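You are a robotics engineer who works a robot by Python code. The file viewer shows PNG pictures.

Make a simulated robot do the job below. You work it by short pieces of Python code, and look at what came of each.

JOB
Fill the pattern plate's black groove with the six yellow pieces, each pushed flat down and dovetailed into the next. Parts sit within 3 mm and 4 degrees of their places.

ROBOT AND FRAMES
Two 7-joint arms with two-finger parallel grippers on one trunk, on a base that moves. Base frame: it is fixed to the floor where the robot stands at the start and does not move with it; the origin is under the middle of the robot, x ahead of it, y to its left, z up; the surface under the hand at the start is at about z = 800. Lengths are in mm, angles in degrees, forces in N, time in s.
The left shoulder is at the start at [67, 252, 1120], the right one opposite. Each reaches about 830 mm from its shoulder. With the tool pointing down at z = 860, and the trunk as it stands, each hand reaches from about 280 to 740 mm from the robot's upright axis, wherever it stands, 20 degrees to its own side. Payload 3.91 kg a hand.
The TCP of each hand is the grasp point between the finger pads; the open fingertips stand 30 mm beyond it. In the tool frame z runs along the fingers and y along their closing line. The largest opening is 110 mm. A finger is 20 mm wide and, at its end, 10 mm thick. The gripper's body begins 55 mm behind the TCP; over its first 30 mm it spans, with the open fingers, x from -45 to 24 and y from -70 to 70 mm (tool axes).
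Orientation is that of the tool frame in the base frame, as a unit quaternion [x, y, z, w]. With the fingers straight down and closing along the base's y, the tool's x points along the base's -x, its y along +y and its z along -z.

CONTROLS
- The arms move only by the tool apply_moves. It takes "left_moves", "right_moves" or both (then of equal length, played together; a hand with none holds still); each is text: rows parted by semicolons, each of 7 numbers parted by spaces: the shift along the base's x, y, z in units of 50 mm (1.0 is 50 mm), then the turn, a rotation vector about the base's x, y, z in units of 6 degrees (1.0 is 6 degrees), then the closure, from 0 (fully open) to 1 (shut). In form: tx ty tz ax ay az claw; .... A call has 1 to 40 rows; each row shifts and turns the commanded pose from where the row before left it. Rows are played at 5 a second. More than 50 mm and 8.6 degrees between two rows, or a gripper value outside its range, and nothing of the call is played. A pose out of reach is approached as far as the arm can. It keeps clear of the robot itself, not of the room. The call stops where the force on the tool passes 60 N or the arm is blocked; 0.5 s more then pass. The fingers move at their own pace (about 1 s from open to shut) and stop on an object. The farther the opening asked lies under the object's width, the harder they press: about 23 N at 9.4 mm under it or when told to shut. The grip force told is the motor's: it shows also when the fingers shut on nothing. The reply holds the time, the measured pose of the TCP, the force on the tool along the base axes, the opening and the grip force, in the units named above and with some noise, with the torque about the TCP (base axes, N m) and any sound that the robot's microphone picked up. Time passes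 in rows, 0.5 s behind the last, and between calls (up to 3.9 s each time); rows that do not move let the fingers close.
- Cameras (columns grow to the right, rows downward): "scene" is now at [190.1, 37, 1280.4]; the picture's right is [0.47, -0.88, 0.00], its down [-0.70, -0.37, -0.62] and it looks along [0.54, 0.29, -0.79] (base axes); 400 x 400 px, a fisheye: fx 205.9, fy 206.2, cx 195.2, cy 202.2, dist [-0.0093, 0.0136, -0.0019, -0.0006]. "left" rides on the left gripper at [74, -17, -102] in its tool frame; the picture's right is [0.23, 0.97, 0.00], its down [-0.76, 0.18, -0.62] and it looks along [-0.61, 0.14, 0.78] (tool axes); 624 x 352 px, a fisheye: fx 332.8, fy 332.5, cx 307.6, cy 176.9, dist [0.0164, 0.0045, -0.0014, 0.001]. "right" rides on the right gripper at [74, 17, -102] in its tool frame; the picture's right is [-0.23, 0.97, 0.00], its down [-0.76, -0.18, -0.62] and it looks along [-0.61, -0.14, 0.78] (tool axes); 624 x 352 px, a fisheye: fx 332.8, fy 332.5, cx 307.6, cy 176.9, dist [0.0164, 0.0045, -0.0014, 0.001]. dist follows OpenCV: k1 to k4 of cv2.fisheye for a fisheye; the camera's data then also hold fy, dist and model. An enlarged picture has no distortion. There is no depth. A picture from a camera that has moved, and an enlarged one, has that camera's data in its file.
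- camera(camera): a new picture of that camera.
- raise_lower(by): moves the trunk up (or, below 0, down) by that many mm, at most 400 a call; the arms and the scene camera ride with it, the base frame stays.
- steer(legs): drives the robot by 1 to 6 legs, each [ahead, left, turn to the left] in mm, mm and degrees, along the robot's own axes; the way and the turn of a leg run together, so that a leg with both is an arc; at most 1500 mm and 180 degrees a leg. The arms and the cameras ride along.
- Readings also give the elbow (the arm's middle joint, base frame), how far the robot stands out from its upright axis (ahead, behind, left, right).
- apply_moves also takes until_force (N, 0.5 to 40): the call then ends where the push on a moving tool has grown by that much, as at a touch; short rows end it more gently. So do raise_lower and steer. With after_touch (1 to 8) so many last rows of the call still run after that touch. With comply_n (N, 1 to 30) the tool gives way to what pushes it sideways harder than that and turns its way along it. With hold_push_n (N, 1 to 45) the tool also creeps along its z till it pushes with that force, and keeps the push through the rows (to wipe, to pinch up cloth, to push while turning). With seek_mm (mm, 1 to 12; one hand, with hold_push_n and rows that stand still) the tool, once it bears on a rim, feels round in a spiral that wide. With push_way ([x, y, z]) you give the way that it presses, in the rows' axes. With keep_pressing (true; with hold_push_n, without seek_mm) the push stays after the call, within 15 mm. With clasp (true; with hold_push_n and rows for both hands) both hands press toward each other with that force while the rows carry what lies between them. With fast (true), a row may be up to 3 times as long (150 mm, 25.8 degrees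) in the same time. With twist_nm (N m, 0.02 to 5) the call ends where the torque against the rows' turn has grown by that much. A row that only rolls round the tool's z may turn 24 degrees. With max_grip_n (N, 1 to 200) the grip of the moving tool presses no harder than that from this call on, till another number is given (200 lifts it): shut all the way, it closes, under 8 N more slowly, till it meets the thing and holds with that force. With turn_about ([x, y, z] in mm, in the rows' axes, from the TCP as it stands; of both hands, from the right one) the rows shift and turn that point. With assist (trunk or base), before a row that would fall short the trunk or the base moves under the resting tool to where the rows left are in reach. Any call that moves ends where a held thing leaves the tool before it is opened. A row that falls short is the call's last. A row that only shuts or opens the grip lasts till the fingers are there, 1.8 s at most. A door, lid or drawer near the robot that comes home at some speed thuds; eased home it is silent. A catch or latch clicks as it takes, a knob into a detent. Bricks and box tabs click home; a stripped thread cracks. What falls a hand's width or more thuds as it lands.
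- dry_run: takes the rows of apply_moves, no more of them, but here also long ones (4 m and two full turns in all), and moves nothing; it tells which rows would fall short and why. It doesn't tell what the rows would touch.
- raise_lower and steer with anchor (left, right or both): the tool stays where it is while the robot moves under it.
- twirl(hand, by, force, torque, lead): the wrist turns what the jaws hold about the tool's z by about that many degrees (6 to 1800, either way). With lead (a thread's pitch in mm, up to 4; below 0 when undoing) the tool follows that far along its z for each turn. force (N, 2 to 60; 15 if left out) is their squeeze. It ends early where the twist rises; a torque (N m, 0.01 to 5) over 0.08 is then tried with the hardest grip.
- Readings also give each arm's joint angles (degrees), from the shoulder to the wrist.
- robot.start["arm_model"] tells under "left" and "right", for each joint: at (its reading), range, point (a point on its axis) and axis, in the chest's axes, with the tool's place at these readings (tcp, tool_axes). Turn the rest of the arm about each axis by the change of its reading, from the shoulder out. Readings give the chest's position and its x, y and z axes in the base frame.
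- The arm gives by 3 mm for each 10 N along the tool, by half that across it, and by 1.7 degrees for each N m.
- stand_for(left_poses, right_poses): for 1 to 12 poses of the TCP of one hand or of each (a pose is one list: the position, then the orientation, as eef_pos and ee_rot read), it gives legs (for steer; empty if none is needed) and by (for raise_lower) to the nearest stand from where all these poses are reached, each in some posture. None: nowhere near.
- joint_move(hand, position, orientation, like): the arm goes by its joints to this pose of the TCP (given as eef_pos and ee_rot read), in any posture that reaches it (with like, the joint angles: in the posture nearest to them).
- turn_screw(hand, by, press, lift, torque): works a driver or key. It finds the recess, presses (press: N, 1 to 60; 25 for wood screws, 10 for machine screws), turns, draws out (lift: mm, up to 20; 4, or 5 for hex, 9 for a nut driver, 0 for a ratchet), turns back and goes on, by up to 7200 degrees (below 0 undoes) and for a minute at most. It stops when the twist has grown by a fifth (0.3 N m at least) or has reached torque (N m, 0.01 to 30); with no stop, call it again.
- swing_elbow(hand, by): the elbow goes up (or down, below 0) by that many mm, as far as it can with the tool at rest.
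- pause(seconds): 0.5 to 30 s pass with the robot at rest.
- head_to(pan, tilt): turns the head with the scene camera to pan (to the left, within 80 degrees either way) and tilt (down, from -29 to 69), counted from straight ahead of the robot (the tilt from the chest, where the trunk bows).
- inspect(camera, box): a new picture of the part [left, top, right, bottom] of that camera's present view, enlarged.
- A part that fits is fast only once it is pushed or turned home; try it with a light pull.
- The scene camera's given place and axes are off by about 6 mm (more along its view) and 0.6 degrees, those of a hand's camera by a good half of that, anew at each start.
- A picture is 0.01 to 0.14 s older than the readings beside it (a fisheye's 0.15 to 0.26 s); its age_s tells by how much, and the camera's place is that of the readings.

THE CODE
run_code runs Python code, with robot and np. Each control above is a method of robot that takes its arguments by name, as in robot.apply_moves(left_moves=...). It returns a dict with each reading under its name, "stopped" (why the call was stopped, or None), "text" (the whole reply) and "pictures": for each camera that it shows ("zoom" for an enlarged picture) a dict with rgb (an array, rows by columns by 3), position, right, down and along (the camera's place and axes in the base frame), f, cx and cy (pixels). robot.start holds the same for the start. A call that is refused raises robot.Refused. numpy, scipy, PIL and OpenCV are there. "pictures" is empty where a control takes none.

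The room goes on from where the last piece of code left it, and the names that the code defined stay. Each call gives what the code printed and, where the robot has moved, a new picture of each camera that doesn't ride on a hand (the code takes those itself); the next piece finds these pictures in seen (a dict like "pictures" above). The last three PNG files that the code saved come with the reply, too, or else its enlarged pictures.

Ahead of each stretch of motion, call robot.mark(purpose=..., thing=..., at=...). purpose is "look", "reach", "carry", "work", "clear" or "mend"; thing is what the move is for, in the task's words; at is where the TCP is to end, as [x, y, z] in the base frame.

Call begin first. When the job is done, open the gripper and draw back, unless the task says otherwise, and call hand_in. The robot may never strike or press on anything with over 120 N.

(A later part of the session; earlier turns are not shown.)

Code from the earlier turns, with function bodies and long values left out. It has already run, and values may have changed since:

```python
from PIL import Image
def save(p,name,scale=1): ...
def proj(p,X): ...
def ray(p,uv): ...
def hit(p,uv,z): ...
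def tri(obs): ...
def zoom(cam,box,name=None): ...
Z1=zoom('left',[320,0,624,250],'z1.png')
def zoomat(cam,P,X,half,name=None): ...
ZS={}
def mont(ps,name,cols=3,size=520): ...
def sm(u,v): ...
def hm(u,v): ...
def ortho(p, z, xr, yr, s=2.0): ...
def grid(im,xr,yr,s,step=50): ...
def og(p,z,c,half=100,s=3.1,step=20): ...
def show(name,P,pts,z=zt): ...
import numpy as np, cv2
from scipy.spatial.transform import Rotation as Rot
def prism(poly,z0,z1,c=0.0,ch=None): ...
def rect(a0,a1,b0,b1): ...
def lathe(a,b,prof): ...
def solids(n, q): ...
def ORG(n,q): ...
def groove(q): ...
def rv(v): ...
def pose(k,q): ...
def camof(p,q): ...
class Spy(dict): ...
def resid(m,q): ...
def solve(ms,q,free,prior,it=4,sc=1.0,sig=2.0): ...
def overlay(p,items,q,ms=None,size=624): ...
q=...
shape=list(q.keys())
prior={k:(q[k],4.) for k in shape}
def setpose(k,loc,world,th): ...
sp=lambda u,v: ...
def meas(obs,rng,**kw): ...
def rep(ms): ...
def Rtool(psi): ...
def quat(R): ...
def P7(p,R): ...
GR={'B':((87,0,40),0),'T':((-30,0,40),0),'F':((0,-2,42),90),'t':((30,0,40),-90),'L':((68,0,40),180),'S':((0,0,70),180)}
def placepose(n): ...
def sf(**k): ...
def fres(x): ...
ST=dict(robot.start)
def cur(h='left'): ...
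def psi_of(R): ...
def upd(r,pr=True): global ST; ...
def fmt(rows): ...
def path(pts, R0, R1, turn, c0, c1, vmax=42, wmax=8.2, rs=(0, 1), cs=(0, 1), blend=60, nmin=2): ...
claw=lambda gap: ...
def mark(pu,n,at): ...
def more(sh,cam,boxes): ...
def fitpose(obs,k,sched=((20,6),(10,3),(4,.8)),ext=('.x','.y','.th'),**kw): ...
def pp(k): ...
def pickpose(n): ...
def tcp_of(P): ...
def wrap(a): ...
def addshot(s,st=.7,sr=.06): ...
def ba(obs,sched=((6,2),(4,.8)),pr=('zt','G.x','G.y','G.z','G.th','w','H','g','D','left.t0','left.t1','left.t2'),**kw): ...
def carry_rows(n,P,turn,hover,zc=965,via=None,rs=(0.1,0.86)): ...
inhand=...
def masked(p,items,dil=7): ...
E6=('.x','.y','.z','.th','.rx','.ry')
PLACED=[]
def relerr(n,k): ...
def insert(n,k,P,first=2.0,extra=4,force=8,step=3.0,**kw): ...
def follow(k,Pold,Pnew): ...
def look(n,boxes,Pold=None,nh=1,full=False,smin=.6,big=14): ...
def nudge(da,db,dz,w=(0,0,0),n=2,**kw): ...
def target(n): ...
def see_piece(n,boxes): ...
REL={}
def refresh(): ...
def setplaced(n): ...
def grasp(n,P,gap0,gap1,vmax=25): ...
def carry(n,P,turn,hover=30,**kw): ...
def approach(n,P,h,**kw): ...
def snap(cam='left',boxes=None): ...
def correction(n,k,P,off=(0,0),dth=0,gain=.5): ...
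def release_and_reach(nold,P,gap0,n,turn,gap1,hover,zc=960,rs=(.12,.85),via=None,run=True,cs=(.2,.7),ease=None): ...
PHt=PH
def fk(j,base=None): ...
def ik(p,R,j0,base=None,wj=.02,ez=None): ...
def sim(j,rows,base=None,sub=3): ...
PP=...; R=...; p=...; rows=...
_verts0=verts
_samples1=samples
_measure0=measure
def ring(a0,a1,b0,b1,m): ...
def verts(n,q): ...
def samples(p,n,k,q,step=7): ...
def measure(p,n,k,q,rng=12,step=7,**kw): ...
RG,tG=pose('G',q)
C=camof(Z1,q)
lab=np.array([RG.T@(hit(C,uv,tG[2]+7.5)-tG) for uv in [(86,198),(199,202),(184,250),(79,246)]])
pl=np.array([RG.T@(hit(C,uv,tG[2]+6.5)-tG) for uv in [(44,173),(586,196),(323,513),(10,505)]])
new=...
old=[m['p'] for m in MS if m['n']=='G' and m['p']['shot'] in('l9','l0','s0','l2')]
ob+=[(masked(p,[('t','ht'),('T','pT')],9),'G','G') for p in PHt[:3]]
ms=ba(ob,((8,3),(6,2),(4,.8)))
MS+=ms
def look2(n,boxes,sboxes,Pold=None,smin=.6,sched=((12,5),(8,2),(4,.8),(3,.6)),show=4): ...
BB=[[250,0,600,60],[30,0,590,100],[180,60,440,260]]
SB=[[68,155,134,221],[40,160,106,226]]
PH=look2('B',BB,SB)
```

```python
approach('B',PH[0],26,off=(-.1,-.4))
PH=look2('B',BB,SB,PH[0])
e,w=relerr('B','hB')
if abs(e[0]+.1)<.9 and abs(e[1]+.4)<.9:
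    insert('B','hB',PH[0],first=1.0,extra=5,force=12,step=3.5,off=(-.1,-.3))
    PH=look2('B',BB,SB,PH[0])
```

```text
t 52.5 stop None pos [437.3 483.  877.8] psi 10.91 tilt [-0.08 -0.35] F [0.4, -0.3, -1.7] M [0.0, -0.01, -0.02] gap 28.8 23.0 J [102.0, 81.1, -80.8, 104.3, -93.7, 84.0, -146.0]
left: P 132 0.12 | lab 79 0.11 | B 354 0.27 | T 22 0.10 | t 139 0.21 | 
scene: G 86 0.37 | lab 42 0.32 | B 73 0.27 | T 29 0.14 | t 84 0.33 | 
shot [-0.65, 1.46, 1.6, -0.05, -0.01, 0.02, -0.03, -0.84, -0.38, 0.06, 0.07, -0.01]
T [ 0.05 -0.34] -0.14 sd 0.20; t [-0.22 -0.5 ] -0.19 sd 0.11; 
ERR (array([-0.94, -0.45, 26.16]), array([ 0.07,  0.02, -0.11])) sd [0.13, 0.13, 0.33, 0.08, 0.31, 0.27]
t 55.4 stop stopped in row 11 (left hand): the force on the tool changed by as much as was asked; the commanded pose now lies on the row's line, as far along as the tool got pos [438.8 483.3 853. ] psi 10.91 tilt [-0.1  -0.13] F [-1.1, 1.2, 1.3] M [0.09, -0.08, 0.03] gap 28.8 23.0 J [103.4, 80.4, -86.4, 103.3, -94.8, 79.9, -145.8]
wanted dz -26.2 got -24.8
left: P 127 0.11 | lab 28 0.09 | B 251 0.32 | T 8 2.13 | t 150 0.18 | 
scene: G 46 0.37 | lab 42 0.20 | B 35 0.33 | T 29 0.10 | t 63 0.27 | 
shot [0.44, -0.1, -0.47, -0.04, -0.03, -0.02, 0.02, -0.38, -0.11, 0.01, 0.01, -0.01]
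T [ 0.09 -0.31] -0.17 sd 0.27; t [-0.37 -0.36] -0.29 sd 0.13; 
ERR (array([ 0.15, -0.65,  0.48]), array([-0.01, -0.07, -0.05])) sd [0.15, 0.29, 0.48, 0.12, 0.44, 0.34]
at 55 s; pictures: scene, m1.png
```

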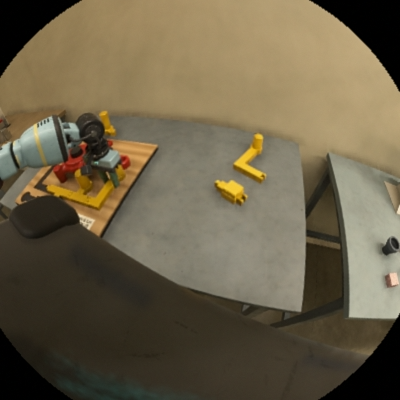

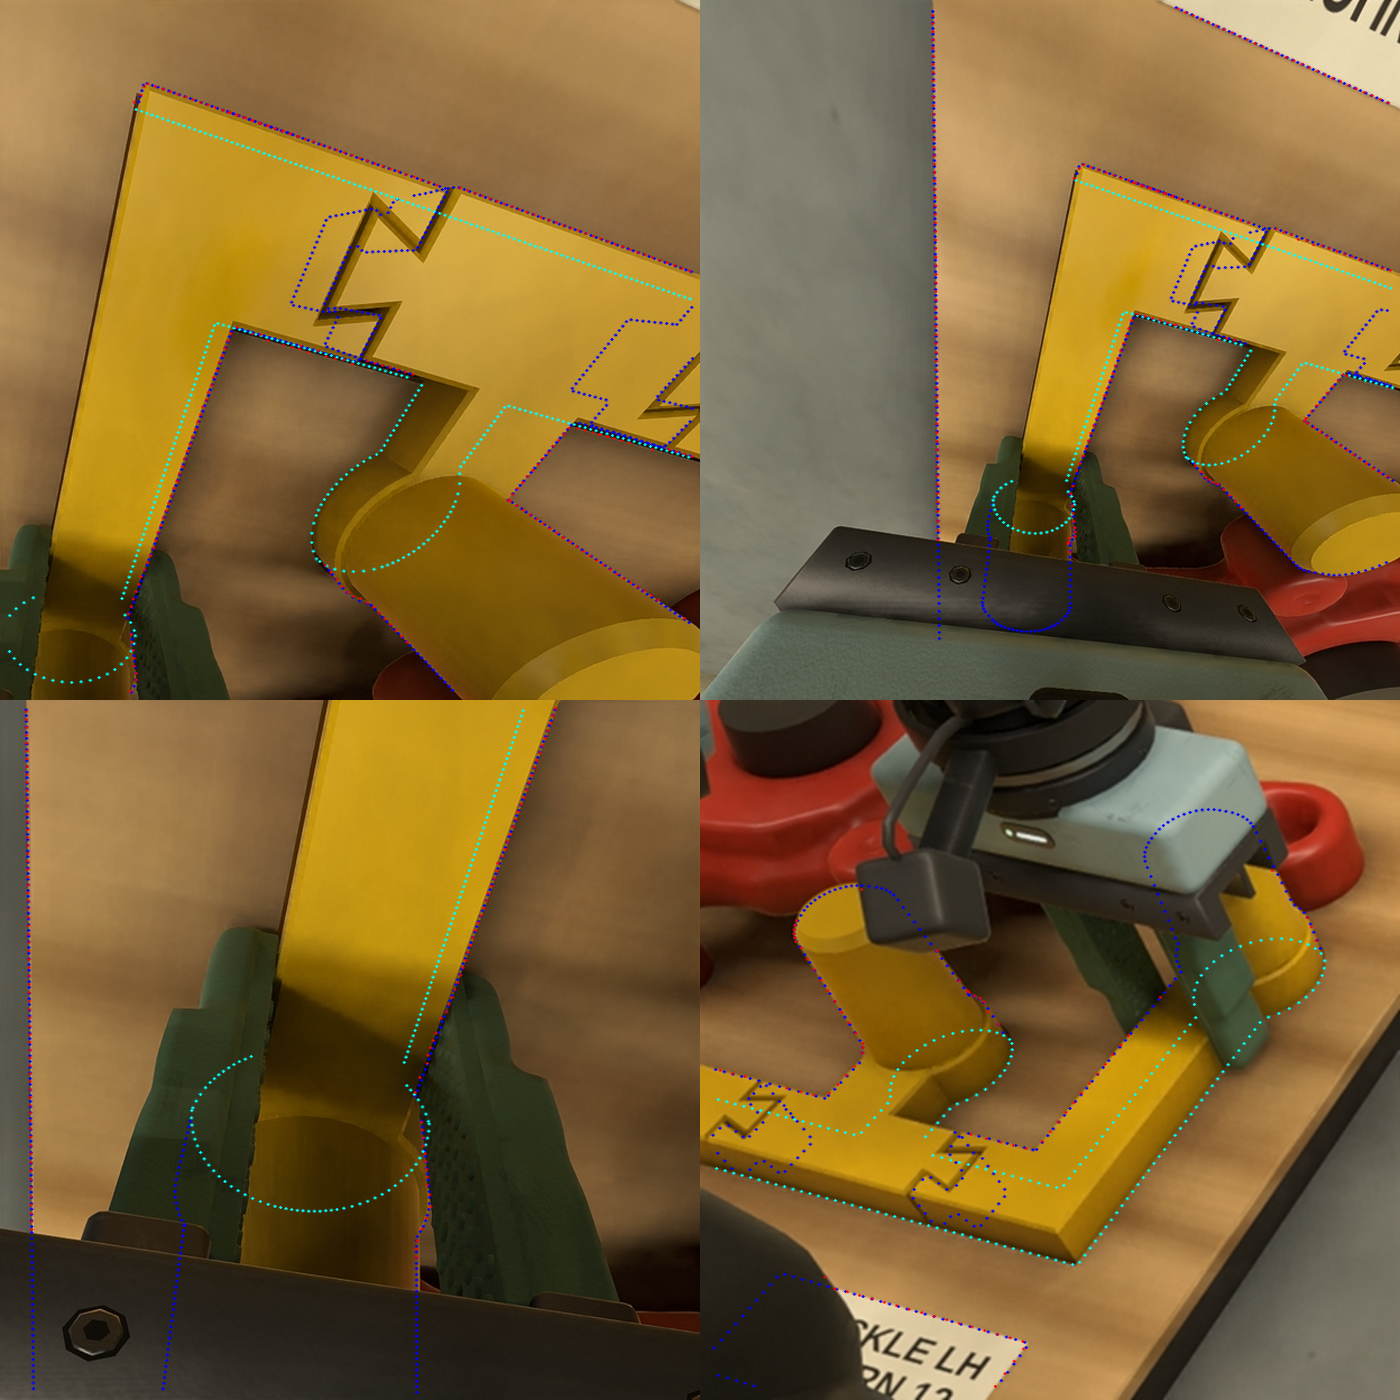

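```python
GR['F']=((0,-1.5,40),-90)
if release_and_reach('B',PH[0],46,'F',65,74,45,zc=945,rs=(.15,.85)):
    PP=see_piece('F',[[120,0,490,260],[190,20,440,270]])
```

```text
15 every row is in reach
t 56.0 stop None pos [439.2 480.9 852.3] psi 10.78 tilt [-0.1  -0.12] F [-0.9, 0.5, 0.7] M [-0.01, -0.02, 0.01] gap 45.6 0.1 J [103.3, 80.3, -86.5, 103.5, -95.0, 79.7, -145.5]
t 59.5 stop None pos [589.7 128.3 883.7] psi 75.46 tilt [ 0.28 -0.36] F [-0.3, 0.7, -0.1] M [0.03, -0.02, 0.01] gap 72.7 0.0 J [110.0, 23.7, -84.7, 77.1, -97.7, 89.9, -51.3]
l30 F 107 / 107 med 0.20 | l30 F 183 / 185 med 0.25 | 
was [587.84 128.83 165.68] now [587.   129.9  165.64]
l30 F 107 / 107 med 0.17 | l30 F 182 / 184 med 0.13 | 
zt 800.85(1.68), G.x 316.99(0.50), G.y 642.86(0.51), G.z 814.86(1.68), G.th 10.90(0.08), w 14.50(0.03), H 22.81(0.11), g 1.03(0.03), D 7.32(0.12), left.t0 -0.75(0.36), left.t1 -2.12(1.07), left.t2 -2.45(1.29), l30.t0 0.59(0.54), l30.t1 -0.68(0.53), l30.t2 -0.09(0.42), l30.r0 -0.06(0.13), l30.r1 -0.03(0.12), l30.r2 0.01(0.10)
to go [  0.1   2.5 -45.7] 0.07
at 59 s; pictures: scene, m1.png
```

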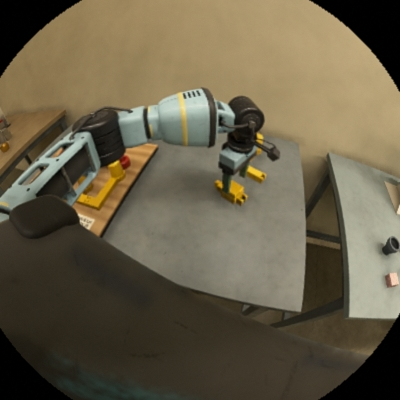

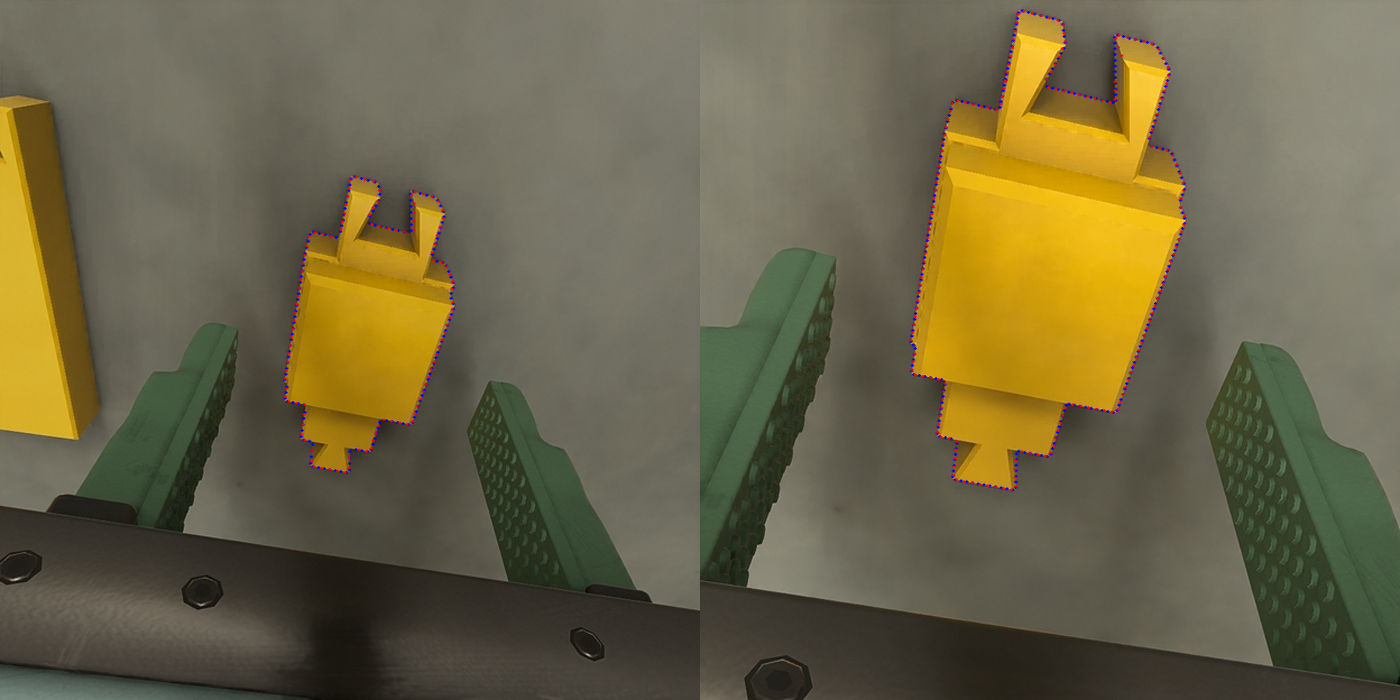

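```python
PH=grasp('F',PP[0],73,64)
BF=[[170,0,470,280],[30,0,590,200],[300,0,624,280],[0,0,320,280]]; SF=[[10,160,76,226],[60,160,126,226]]
if carry('F',PH[0],205,zc=965,rs=(.08,.87)):
    PH=look2('F',BF,SF)
```

```text
t 61.5 stop None pos [589.2 132.6 837.5] psi 75.87 tilt [0.02 0.16] F [-1.4, -0.5, 0.3] M [-0.01, 0.0, 0.01] gap 48.7 22.8 J [106.2, 23.2, -86.5, 75.5, -100.5, 86.0, -51.8]
[-0.54217074  0.79726228 -1.22549816]
32 every row is in reach
t 68.3 stop None pos [239.  724.2 886. ] psi -79.61 tilt [-0.09  0.07] F [0.1, 0.6, -0.3] M [0.02, 0.0, -0.02] gap 48.7 23.0 J [109.2, 111.3, -92.8, 87.4, -86.3, 78.9, 76.1]
left: G 428 0.26 | P 123 0.31 | F 234 0.23 | T 73 0.38 | 
scene: G 36 0.25 | lab 24 0.15 | F 18 0.39 | T 31 0.25 | t 32 0.25 | B 35 0.15 | 
shot [1.29, 1.41, 1.61, -0.0, 0.19, 0.02, -0.17, -0.54, -0.09, 0.02, 0.03, -0.02]
T [ 0.43 -0.42] -0.36 sd 0.22; t [-0.18 -0.41] -0.3 sd 0.36; B [ 0.16 -0.49] -0.05 sd 0.44; 
ERR (array([ 1.75,  3.45, 35.4 ]), array([-0.02,  0.19, -0.35])) sd [0.16, 0.18, 0.36, 0.19, 0.4, 0.3]
at 68 s; pictures: scene, m1.png
```

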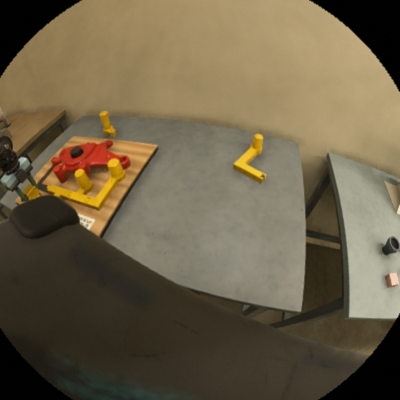

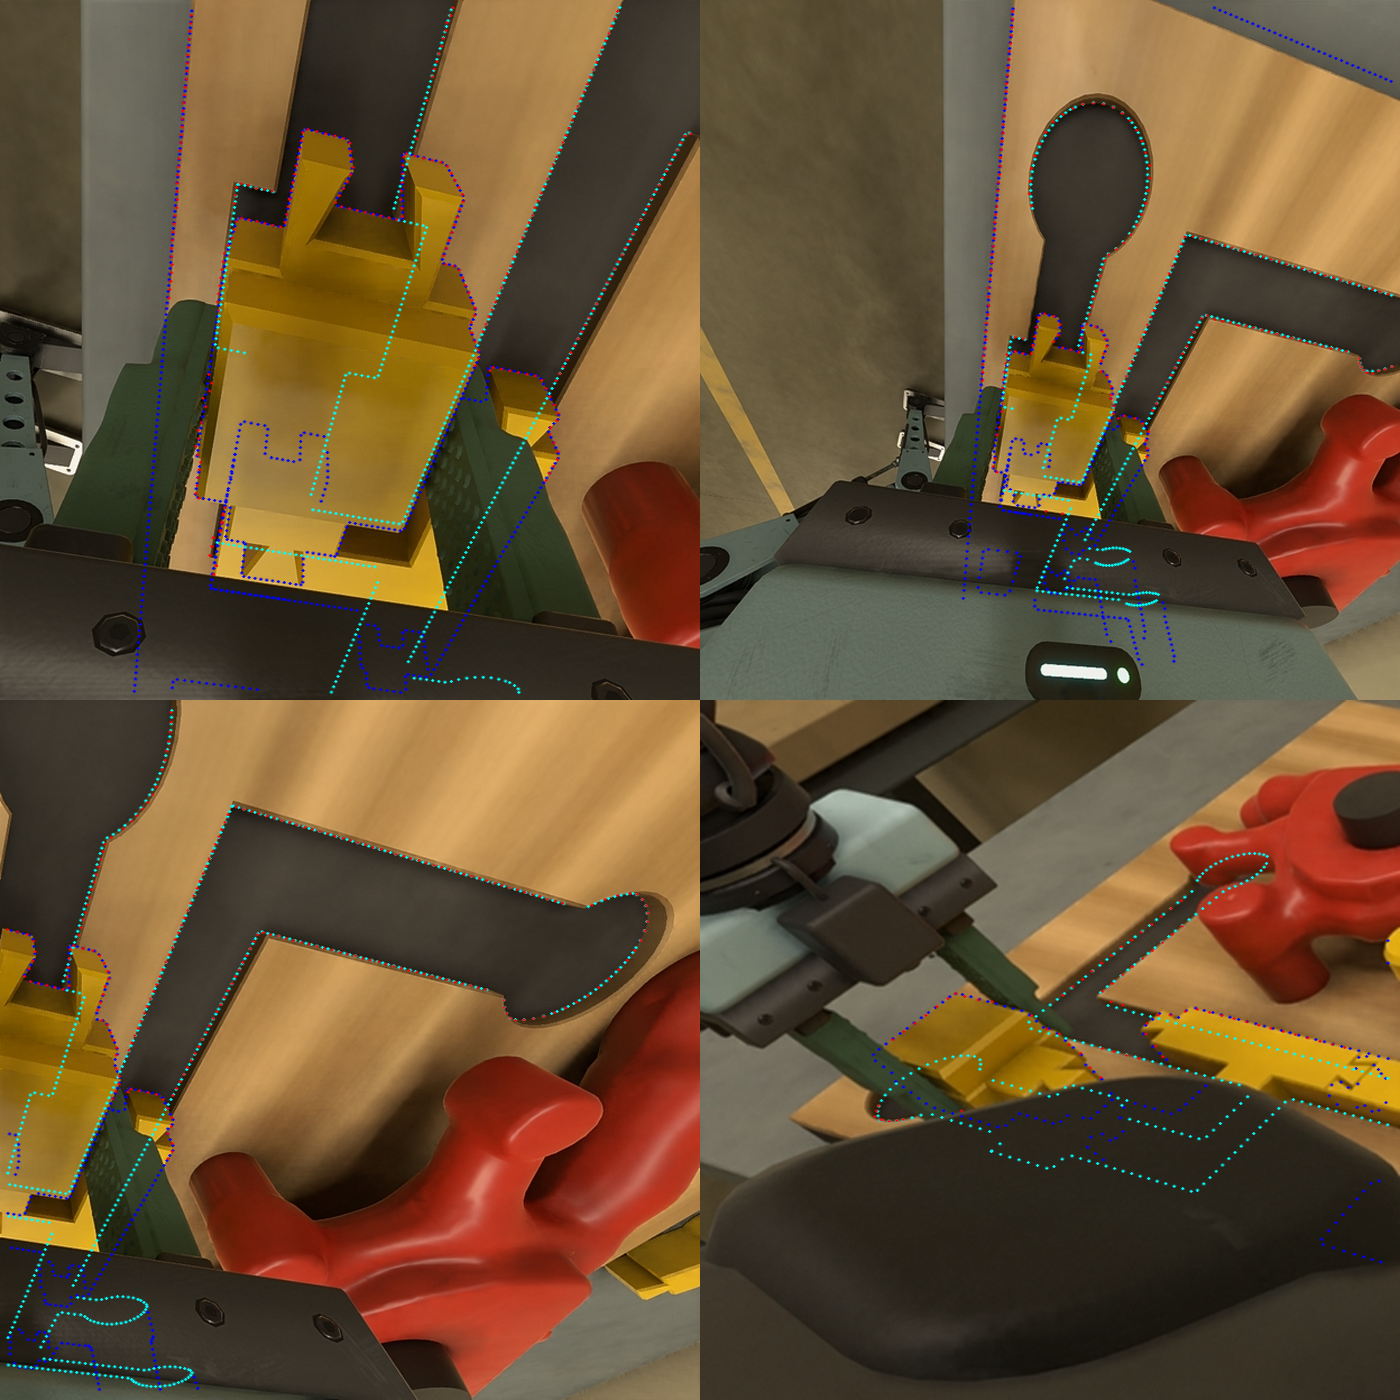

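```python
def addG(PH,n):
    q['Pb1']=239.3; prior['Pb1']=(239.3,2)
    before=tcp_of(PH[0])[0]
    ms=ba([(masked(p,[(n,'h'+n)]+PLACED,8),x,'G') for p in PH for x in('G','P')],((6,2),(4,.8))); MS.extend(ms); refresh()
    for e,v in zip(E6,tcp_of(PH[0])[0]-before): q['h'+n+e]+=v
addG(PH,'F'); PHF=PH
print({k:round(float(q[k]),2) for k in('Lb','La','Sb','Fpos','F0','F1','T2','T1','L0','S0','row')})
approach('F',PH[0],26,off=(.3,-.2))
PH=look2('F',BF,SF,PH[0])
e,w=relerr('F','hF')
if abs(e[0]-.3)<1.1 and abs(e[1]+.2)<1.1:
    insert('F','hF',PH[0],first=1.0,extra=5,force=12,step=3.5,off=(.2,-.1))
    PH=look2('F',BF,SF,PH[0])
```

```text
l32 G 102 / 311 med 0.15 | l32 G 36 / 84 med 0.41 | l32 G 126 / 286 med 0.29 | l32 G 74 / 96 med 0.21 | l32 G 185 / 394 med 0.19 | l32 G 9 / 56 med 0.29 | l32 G 41 / 81 med 0.43 | 
zt 800.99(1.68), G.x 316.78(0.44), G.y 642.57(0.45), G.z 814.87(1.68), G.th 10.93(0.07), w 14.50(0.03), H 22.80(0.11), g 1.05(0.03), D 7.36(0.12), left.t0 -0.64(0.36), left.t1 -2.05(1.07), left.t2 -2.49(1.28), l32.t0 0.73(0.60), l32.t1 0.84(0.64), l32.t2 1.11(0.41), l32.r0 0.02(0.12), l32.r1 0.07(0.10), l32.r2 0.03(0.05)
{'Lb': 169.87, 'La': 134.01, 'Sb': 189.86, 'Fpos': 94.93, 'F0': -49.32, 'F1': 44.47, 'T2': 44.44, 'T1': 69.33, 'L0': -99.32, 'S0': -48.07, 'row': -64.89}
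t 69.2 stop None pos [238.8 722.8 875. ] psi -79.13 tilt [-0.18  0.15] F [0.1, -0.2, -0.9] M [-0.02, 0.02, 0.0] gap 48.7 22.6 J [108.6, 111.2, -94.3, 88.1, -86.1, 77.0, 77.3]
left: G 435 0.18 | P 142 0.38 | F 250 0.23 | T 82 0.23 | 
scene: G 34 0.32 | lab 24 0.20 | F 16 0.22 | T 31 0.23 | t 33 0.27 | B 35 0.13 | 
shot [-0.07, -0.41, 3.15, 0.05, -0.01, 0.08, -0.19, -0.52, -0.15, 0.02, 0.03, -0.01]
T [ 0.45 -0.43] -0.42 sd 0.19; t [-0.08 -0.4 ] -0.3 sd 0.36; B [ 0.18 -0.43] -0.07 sd 0.44; 
ERR (array([ 1.12, -0.91, 25.77]), array([0.07, 0.11, 0.04])) sd [0.16, 0.17, 0.32, 0.19, 0.4, 0.29]
t 72.0 stop stopped in row 11 (left hand): the force on the tool changed by as much as was asked; the commanded pose now lies on the row's line, as far along as the tool got pos [236.2 721.8 852.2] psi -78.97 tilt [-0.1   0.23] F [0.3, 3.1, 1.2] M [0.03, 0.0, 0.0] gap 48.7 22.8 J [107.1, 110.3, -97.3, 87.6, -85.5, 72.3, 77.3]
wanted dz -25.8 got -22.8
left: G 436 0.18 | P 140 0.19 | F 273 0.30 | T 57 0.15 | 
scene: G 40 0.37 | lab 23 0.12 | F 12 0.18 | T 30 0.21 | t 33 0.29 | B 35 0.10 | 
shot [0.23, -0.31, -0.49, 0.01, 0.11, -0.09, -0.13, -0.27, -0.17, 0.0, 0.0, 0.0]
T [-0.04 -0.36] -0.3 sd 0.27; t [-0.03 -0.42] -0.3 sd 0.36; B [ 0.19 -0.51] -0.11 sd 0.44; 
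ERR (array([ 0.66, -0.7 ,  0.34]), array([ 0.15,  0.1 , -0.04])) sd [0.15, 0.15, 0.28, 0.19, 0.41, 0.28]
at 72 s; pictures: scene, m1.png
```

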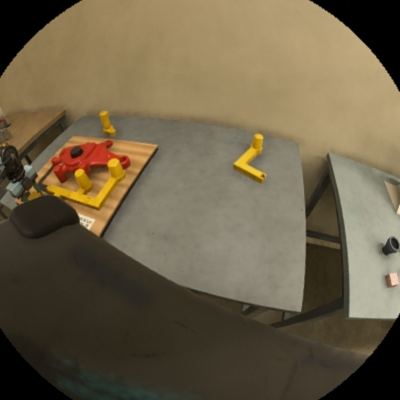

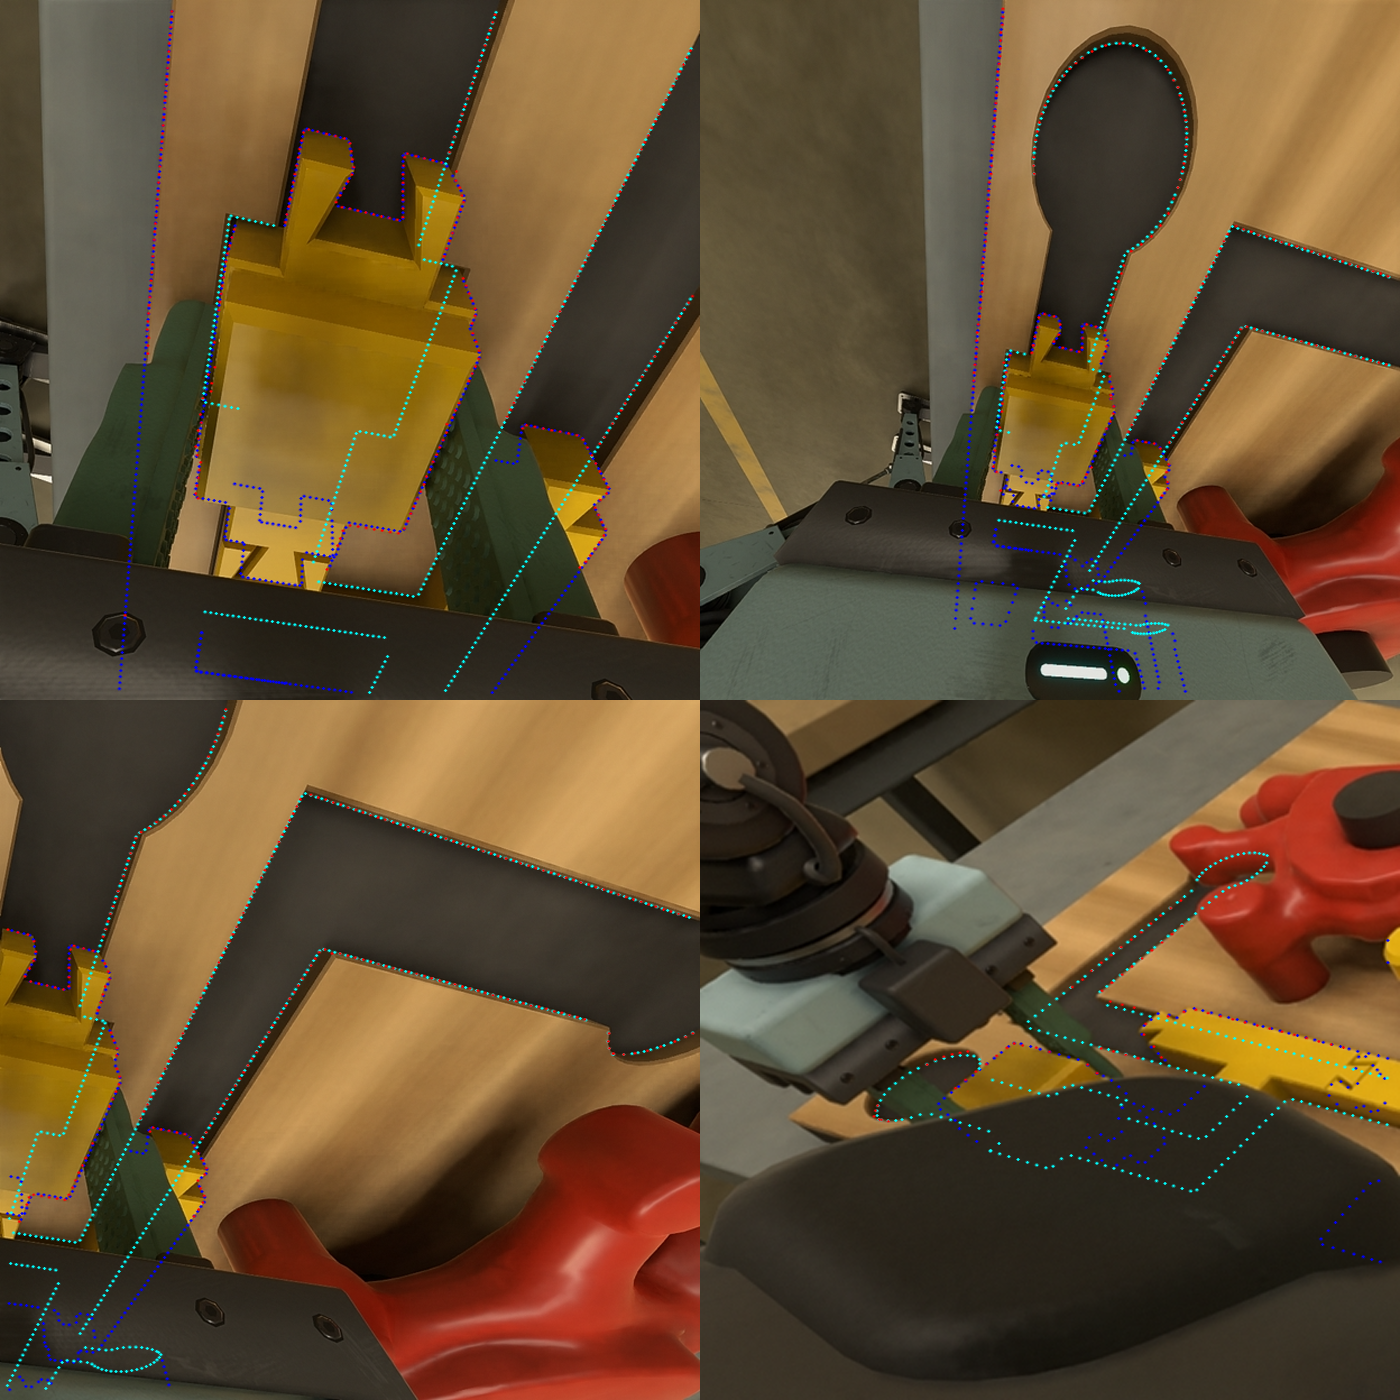

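```python
sf(left_poses=[P7(*f(n)) for n in 'LS' for f in (pickpose,placepose)])
a=zoom('right',[300,0,624,120]); b=zoom('left',[0,60,250,352]); c=zoom('right',[0,0,624,40]); Rn=robot.camera(camera='right')['pictures']['right']; Ln=robot.camera(camera='left')['pictures']['left']
mont([a,b,c],'m1.png',3,624)
Image.fromarray(np.vstack([Rn['rgb'],Ln['rgb']]).astype(np.uint8)).resize((1248,1408),Image.LANCZOS).save('m2.png')
print(ST['stands out'])
```

```text
legs: [[150.0, 225.0, 0.0], [0.0, 0.0, -15.0]]
by: 0.0
[393.0, 297.0, 817.0, 639.0]
at 72 s; pictures: scene, m1.png, m2.png
```

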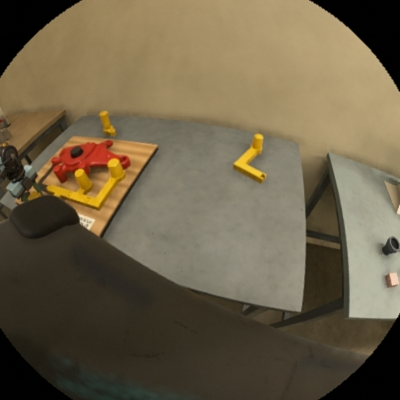

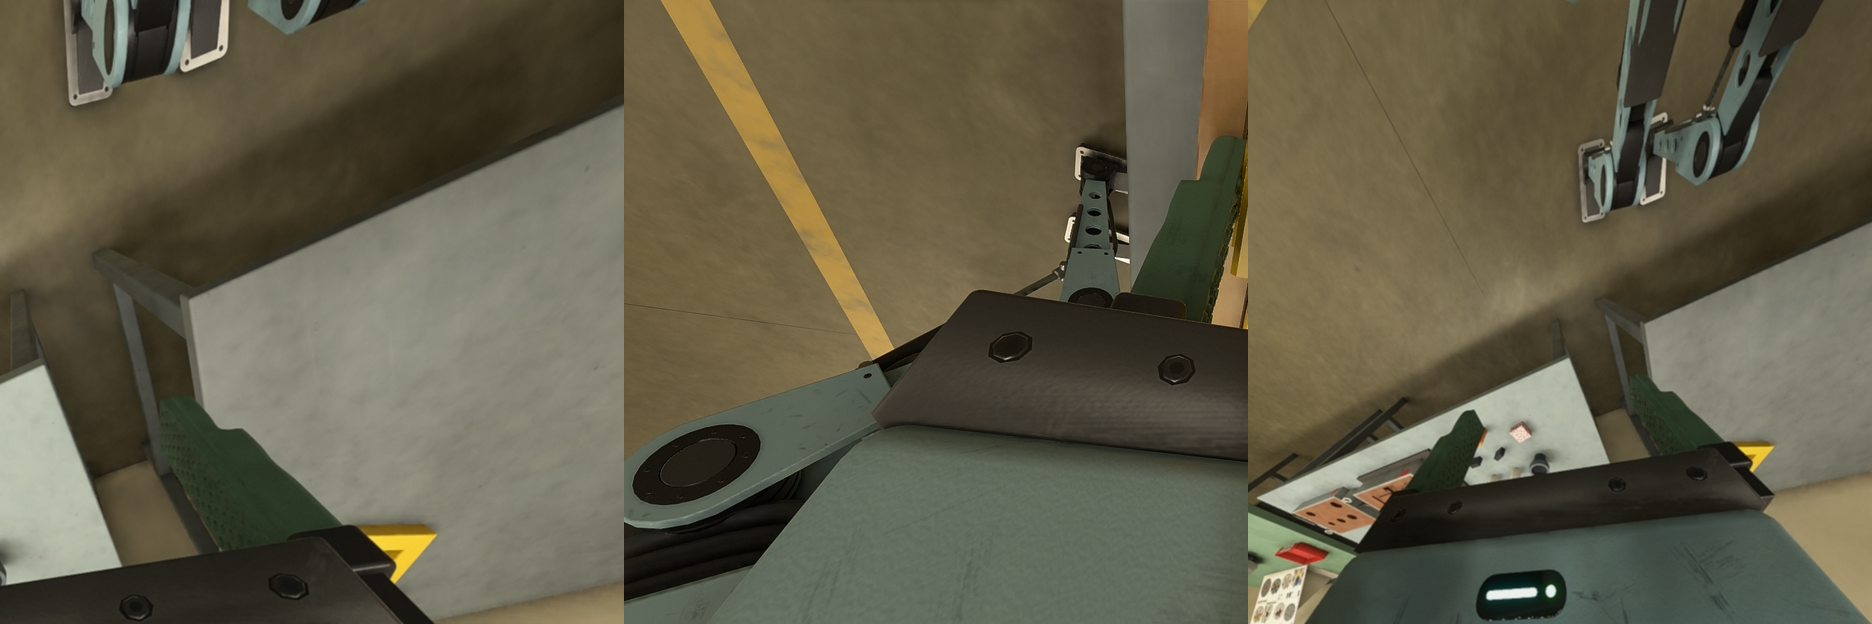

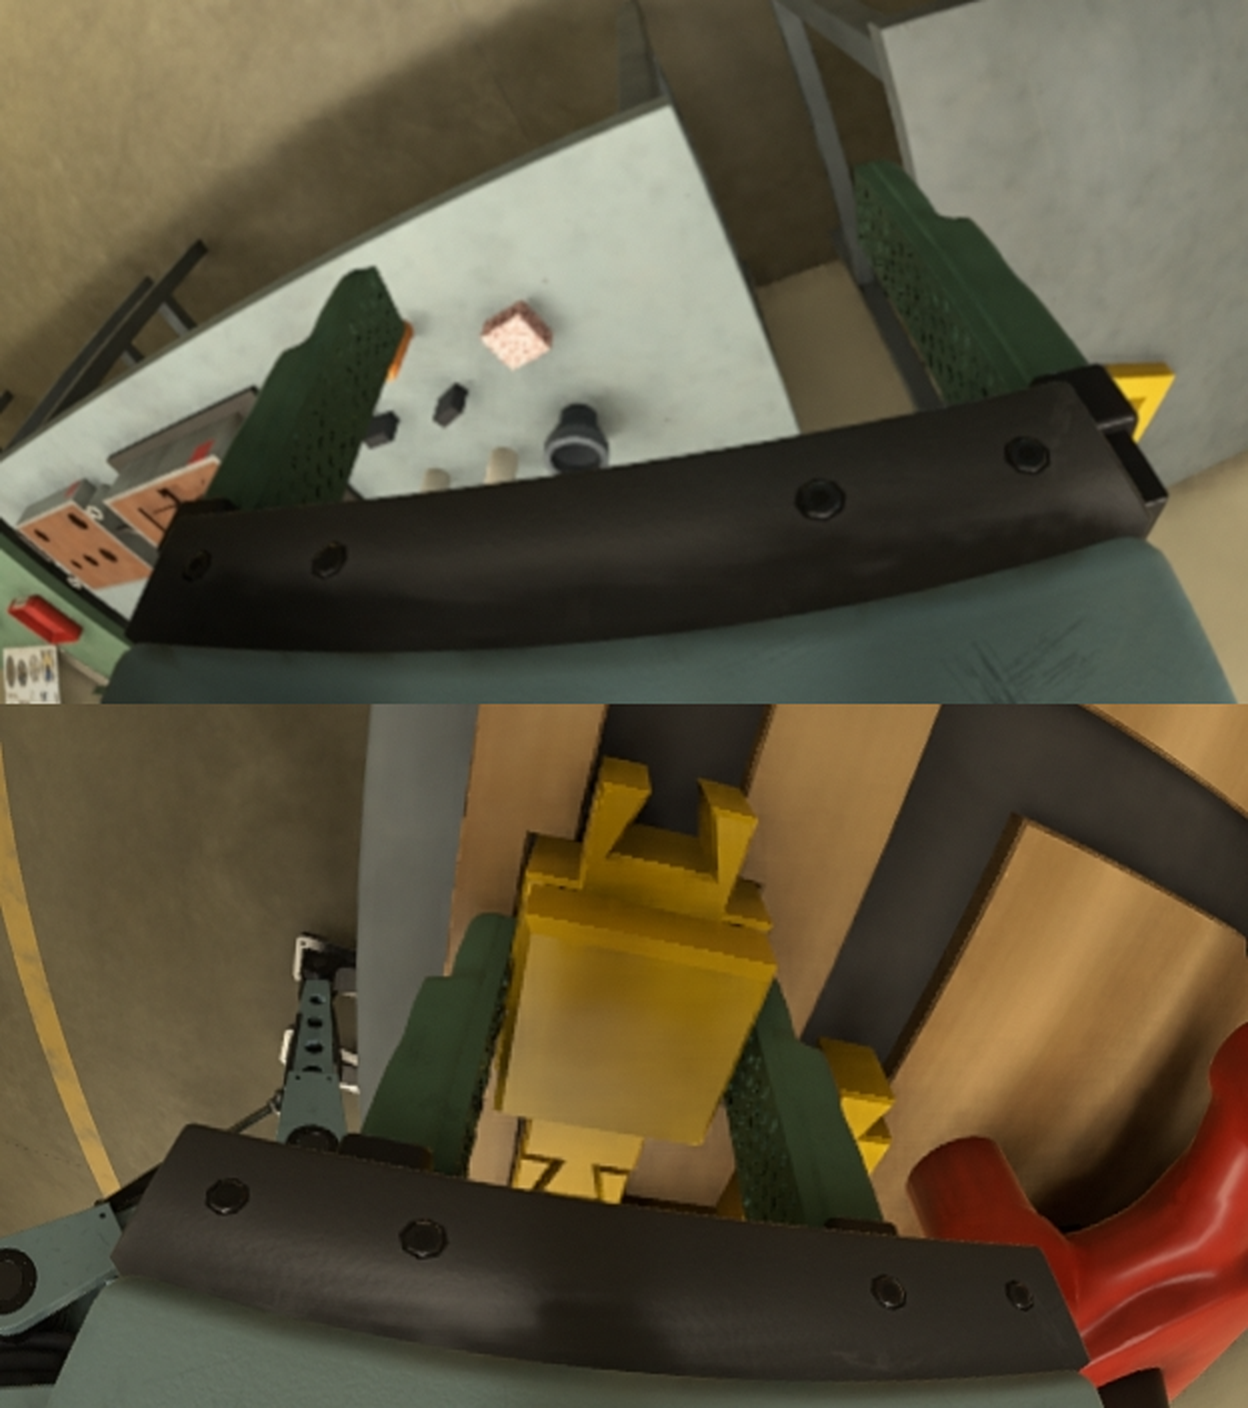

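```python
RG,tG=pose('G',q)
def redmask(p):
    im=np.asarray(p['rgb'],float); return (im[...,1]<0.5*im[...,0])&(im[...,0]>45)|((im[...,0]>150)&(im[...,1]<.75*im[...,0])&(im[...,2]>.72*im[...,1]))
A,Bv,Zv=np.meshgrid(np.arange(30,200,1.5),np.arange(80,200,1.5),np.arange(8,90,2.),indexing='ij'); Lc=np.stack([A,Bv,Zv],-1); Wd=Lc@RG.T+tG; occ=np.ones(A.shape,bool)
for p in (PHF[2],PH[2],Z1,ZS['G2']):
    uv=np.round(proj(camof(p,q),Wd)).astype(int); m=cv2.morphologyEx(redmask(p).astype(np.uint8),cv2.MORPH_CLOSE,np.ones((7,7)))>0; n_=m.shape[0]
    ins=(uv>=0).all(-1)&(uv<n_).all(-1); occ&=~ins|m[np.clip(uv[...,1],0,n_-1),np.clip(uv[...,0],0,n_-1)]
for a0 in range(30,200,10):
    s=occ&(A>=a0)&(A<a0+10)
    if s.any(): print(a0,'max b',Bv[s].max(),'max z',Zv[s].max())
GR['L']=((62,0,40),180); base=(130,190,-15)
j=np.array([110,24,-85,77,-97,90,40.])
for n in 'LS':
    for f in (pickpose,placepose):
        p_,R_=f(n)
        for dz in (0,110):
            j,e=ik(p_+[0,0,dz],R_,j,base,ez=1090); print(n,f.__name__,dz,np.round(j),round(e,1),np.round(fk(j,base)[2][3]))
```

```text
70 max b 99.5 max z 88.0
80 max b 120.5 max z 88.0
90 max b 140.0 max z 88.0
100 max b 146.0 max z 80.0
110 max b 164.0 max z 84.0
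120 max b 173.0 max z 84.0
130 max b 177.5 max z 86.0
140 max b 198.5 max z 86.0
150 max b 198.5 max z 82.0
160 max b 185.0 max z 76.0
170 max b 195.5 max z 70.0
180 max b 198.5 max z 66.0
190 max b 198.5 max z 60.0
L pickpose 0 [ 114.   14. -100.   56.  -87.   79.   46.] 0.0 [ 589.  381. 1089.]
L pickpose 110 [ 112.   14.  -72.   59. -104.  101.   46.] 0.0 [ 590.  383. 1091.]
L placepose 0 [ 123.  145. -102.  109.  -97.   82.   -9.] 0.0 [  69.  691. 1090.]
L placepose 110 [125. 144. -83. 110. -92. 103.  -8.] 0.0 [  72.  693. 1090.]
S pickpose 0 [ 83.  84. -60.  64. -91.  84. -21.] 0.0 [ 400.  719. 1095.]
S pickpose 110 [  76.   80.  -26.   64. -106.  106.  -22.] 0.0 [ 410.  714. 1092.]
S placepose 0 [  64.  147. -116.  112.  -40.   31.  -51.] 3.8 [ 153.  657. 1326.]
S placepose 110 [ -66.  121. -100.  112.   87.  103. -145.] 0.0 [ 478.  669. 1112.]
at 72 s; pictures: none, as the robot has not moved
```

```python
GR['S']=((0,0,80),180); base=(178,150,3)
for n in 'LS':
    for f in (pickpose,placepose):
        p_,R_=f(n)
        for dz in (0,110):
            j,e=ik(p_+[0,0,dz],R_,[112,80,-88,80,-90,90,0.],base,ez=1100); print(n,f.__name__,dz,np.round(j),round(e,1),np.round(fk(j,base)[2][3]))
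pg,Rg=pickpose('L'); Rb=rv([0,0,base[2]]); pre=Rb.T@(pg-[base[0],base[1],0]); pre[2]=960; print(pre)
p,R=tcp_of(PH[0])
rowsX=path([p,[p[0],p[1],960],pre-[8,0,0]],R,Rb.T@Rg,-115,claw(62),claw(56),rs=(.12,1),blend=45)
print(len(rowsX),robot.dry_run(left_moves=fmt(rowsX))['text'])
```

```text
L pickpose 0 [ 117.   -8. -108.   46.  -79.   76.   38.] 0.0 [ 559.  350. 1099.]
L pickpose 110 [ 114.   -6.  -75.   49. -104.   99.   39.] 0.0 [ 560.  359. 1101.]
L placepose 0 [ 122.  121. -104.  105.  -95.   80.   -7.] 0.0 [  68.  697. 1100.]
L placepose 110 [126. 121. -87. 106. -91. 101.  -7.] 0.0 [  68.  698. 1100.]
S pickpose 0 [113.  60. -90.  51. -89.  85. -27.] 0.0 [ 407.  688. 1100.]
S pickpose 110 [ 109.   57.  -55.   50. -112.  107.  -29.] 0.0 [ 419.  681. 1102.]
S placepose 0 [122. 142. -96. 111. -94.  88. -22.] 0.0 [ -23.  623. 1100.]
S placepose 110 [124. 139. -77. 110. -89. 108. -22.] 0.0 [ -13.  634. 1100.]
[596.87829128 -39.47807009 960.        ]
24 every row is in reach
at 72 s; pictures: scene
```

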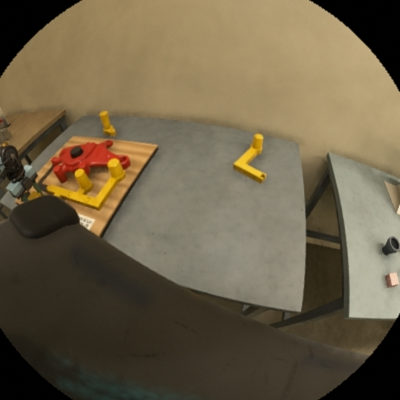

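```python
mark('clear','F',p); upd(robot.apply_moves(left_moves=fmt([[0,0,0,0,0,0,claw(62)]]))); setplaced('F')
mark('reach','L',pg); upd(robot.apply_moves(left_moves=fmt(rowsX)))
if ST['stopped'] is None:
    upd(robot.steer(legs=[[179,145,3.2]])); print(ST['text'])
    PP=snap('left',[[120,0,490,120],[30,0,590,200]]); SS=snap('scene',[[200,120,340,260],[0,130,170,300]])
    mont([overlay(p,[('L','L'),('G','G'),('S','S')],q,size=700) for p in PP+SS],'m1.png',2,700)
```

```text
t 72.8 stop None pos [238.  720.1 851.8] psi -78.97 tilt [-0.1   0.23] F [-0.1, -0.5, 0.6] M [-0.01, 0.01, 0.0] gap 62.4 0.0 J [107.1, 110.3, -97.3, 87.8, -85.5, 72.3, 77.6]
t 77.9 stop None pos [586.8 -42.2 960.9] psi 165.30 tilt [-0.54  0.3 ] F [-0.8, -0.3, -0.4] M [0.01, -0.01, -0.03] gap 56.4 0.1 J [117.8, -4.5, -81.8, 52.7, -95.2, 96.8, 42.3]
t 80.2 stop None pos [763.7 138.6 960.1] psi 168.75 tilt [-0.56  0.17] F [0.0, 0.6, -0.8] M [0.0, -0.01, 0.0] gap 56.4 0.1 J [117.8, -4.3, -81.7, 53.0, -95.2, 96.7, 42.5]
clock: 80.2
left_eef_pos: [763.7, 138.6, 960.1]
left_ee_rot: [0.995, -0.098, -0.005, -0.001]
left_force: [0.0, 0.6, -0.8]
left_moment: [0.0, -0.01, 0.0]
left_finger_gap: 56.4
left_finger_force: 0.1
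left_joint angles: [117.8, -4.3, -81.7, 53.0, -95.2, 96.7, 42.5]
left_elbow: [559.3, 364.3, 1119.8]
right_eef_pos: [491.7, -173.7, 1129.1]
right_ee_rot: [-0.028, 1.0, 0.0, 0.0]
right_force: [0.8, 0.0, 0.1]
right_moment: [-0.02, 0.02, 0.0]
right_finger_gap: 110.0
right_finger_force: 0.1
right_joint angles: [145.5, 76.7, -74.9, 131.6, -55.2, 115.1, -116.3]
right_elbow: [359.3, -413.0, 1173.2]
trunk travel left (down, up): [-383.0, 131.0]
robot x, y, heading: [174.6, 143.5, 3.1]
stands out: [689.0, 297.0, 311.0, 638.0]
chest position: [226.0, 149.9, 1127.9]
chest axes: [[0.8788, 0.0481, -0.4748], [-0.0549, 0.9985, -0.0003], [0.4741, 0.0263, 0.8801]]
head pan, tilt: [28.0, 52.0]
at 80 s; pictures: scene, m1.png
```

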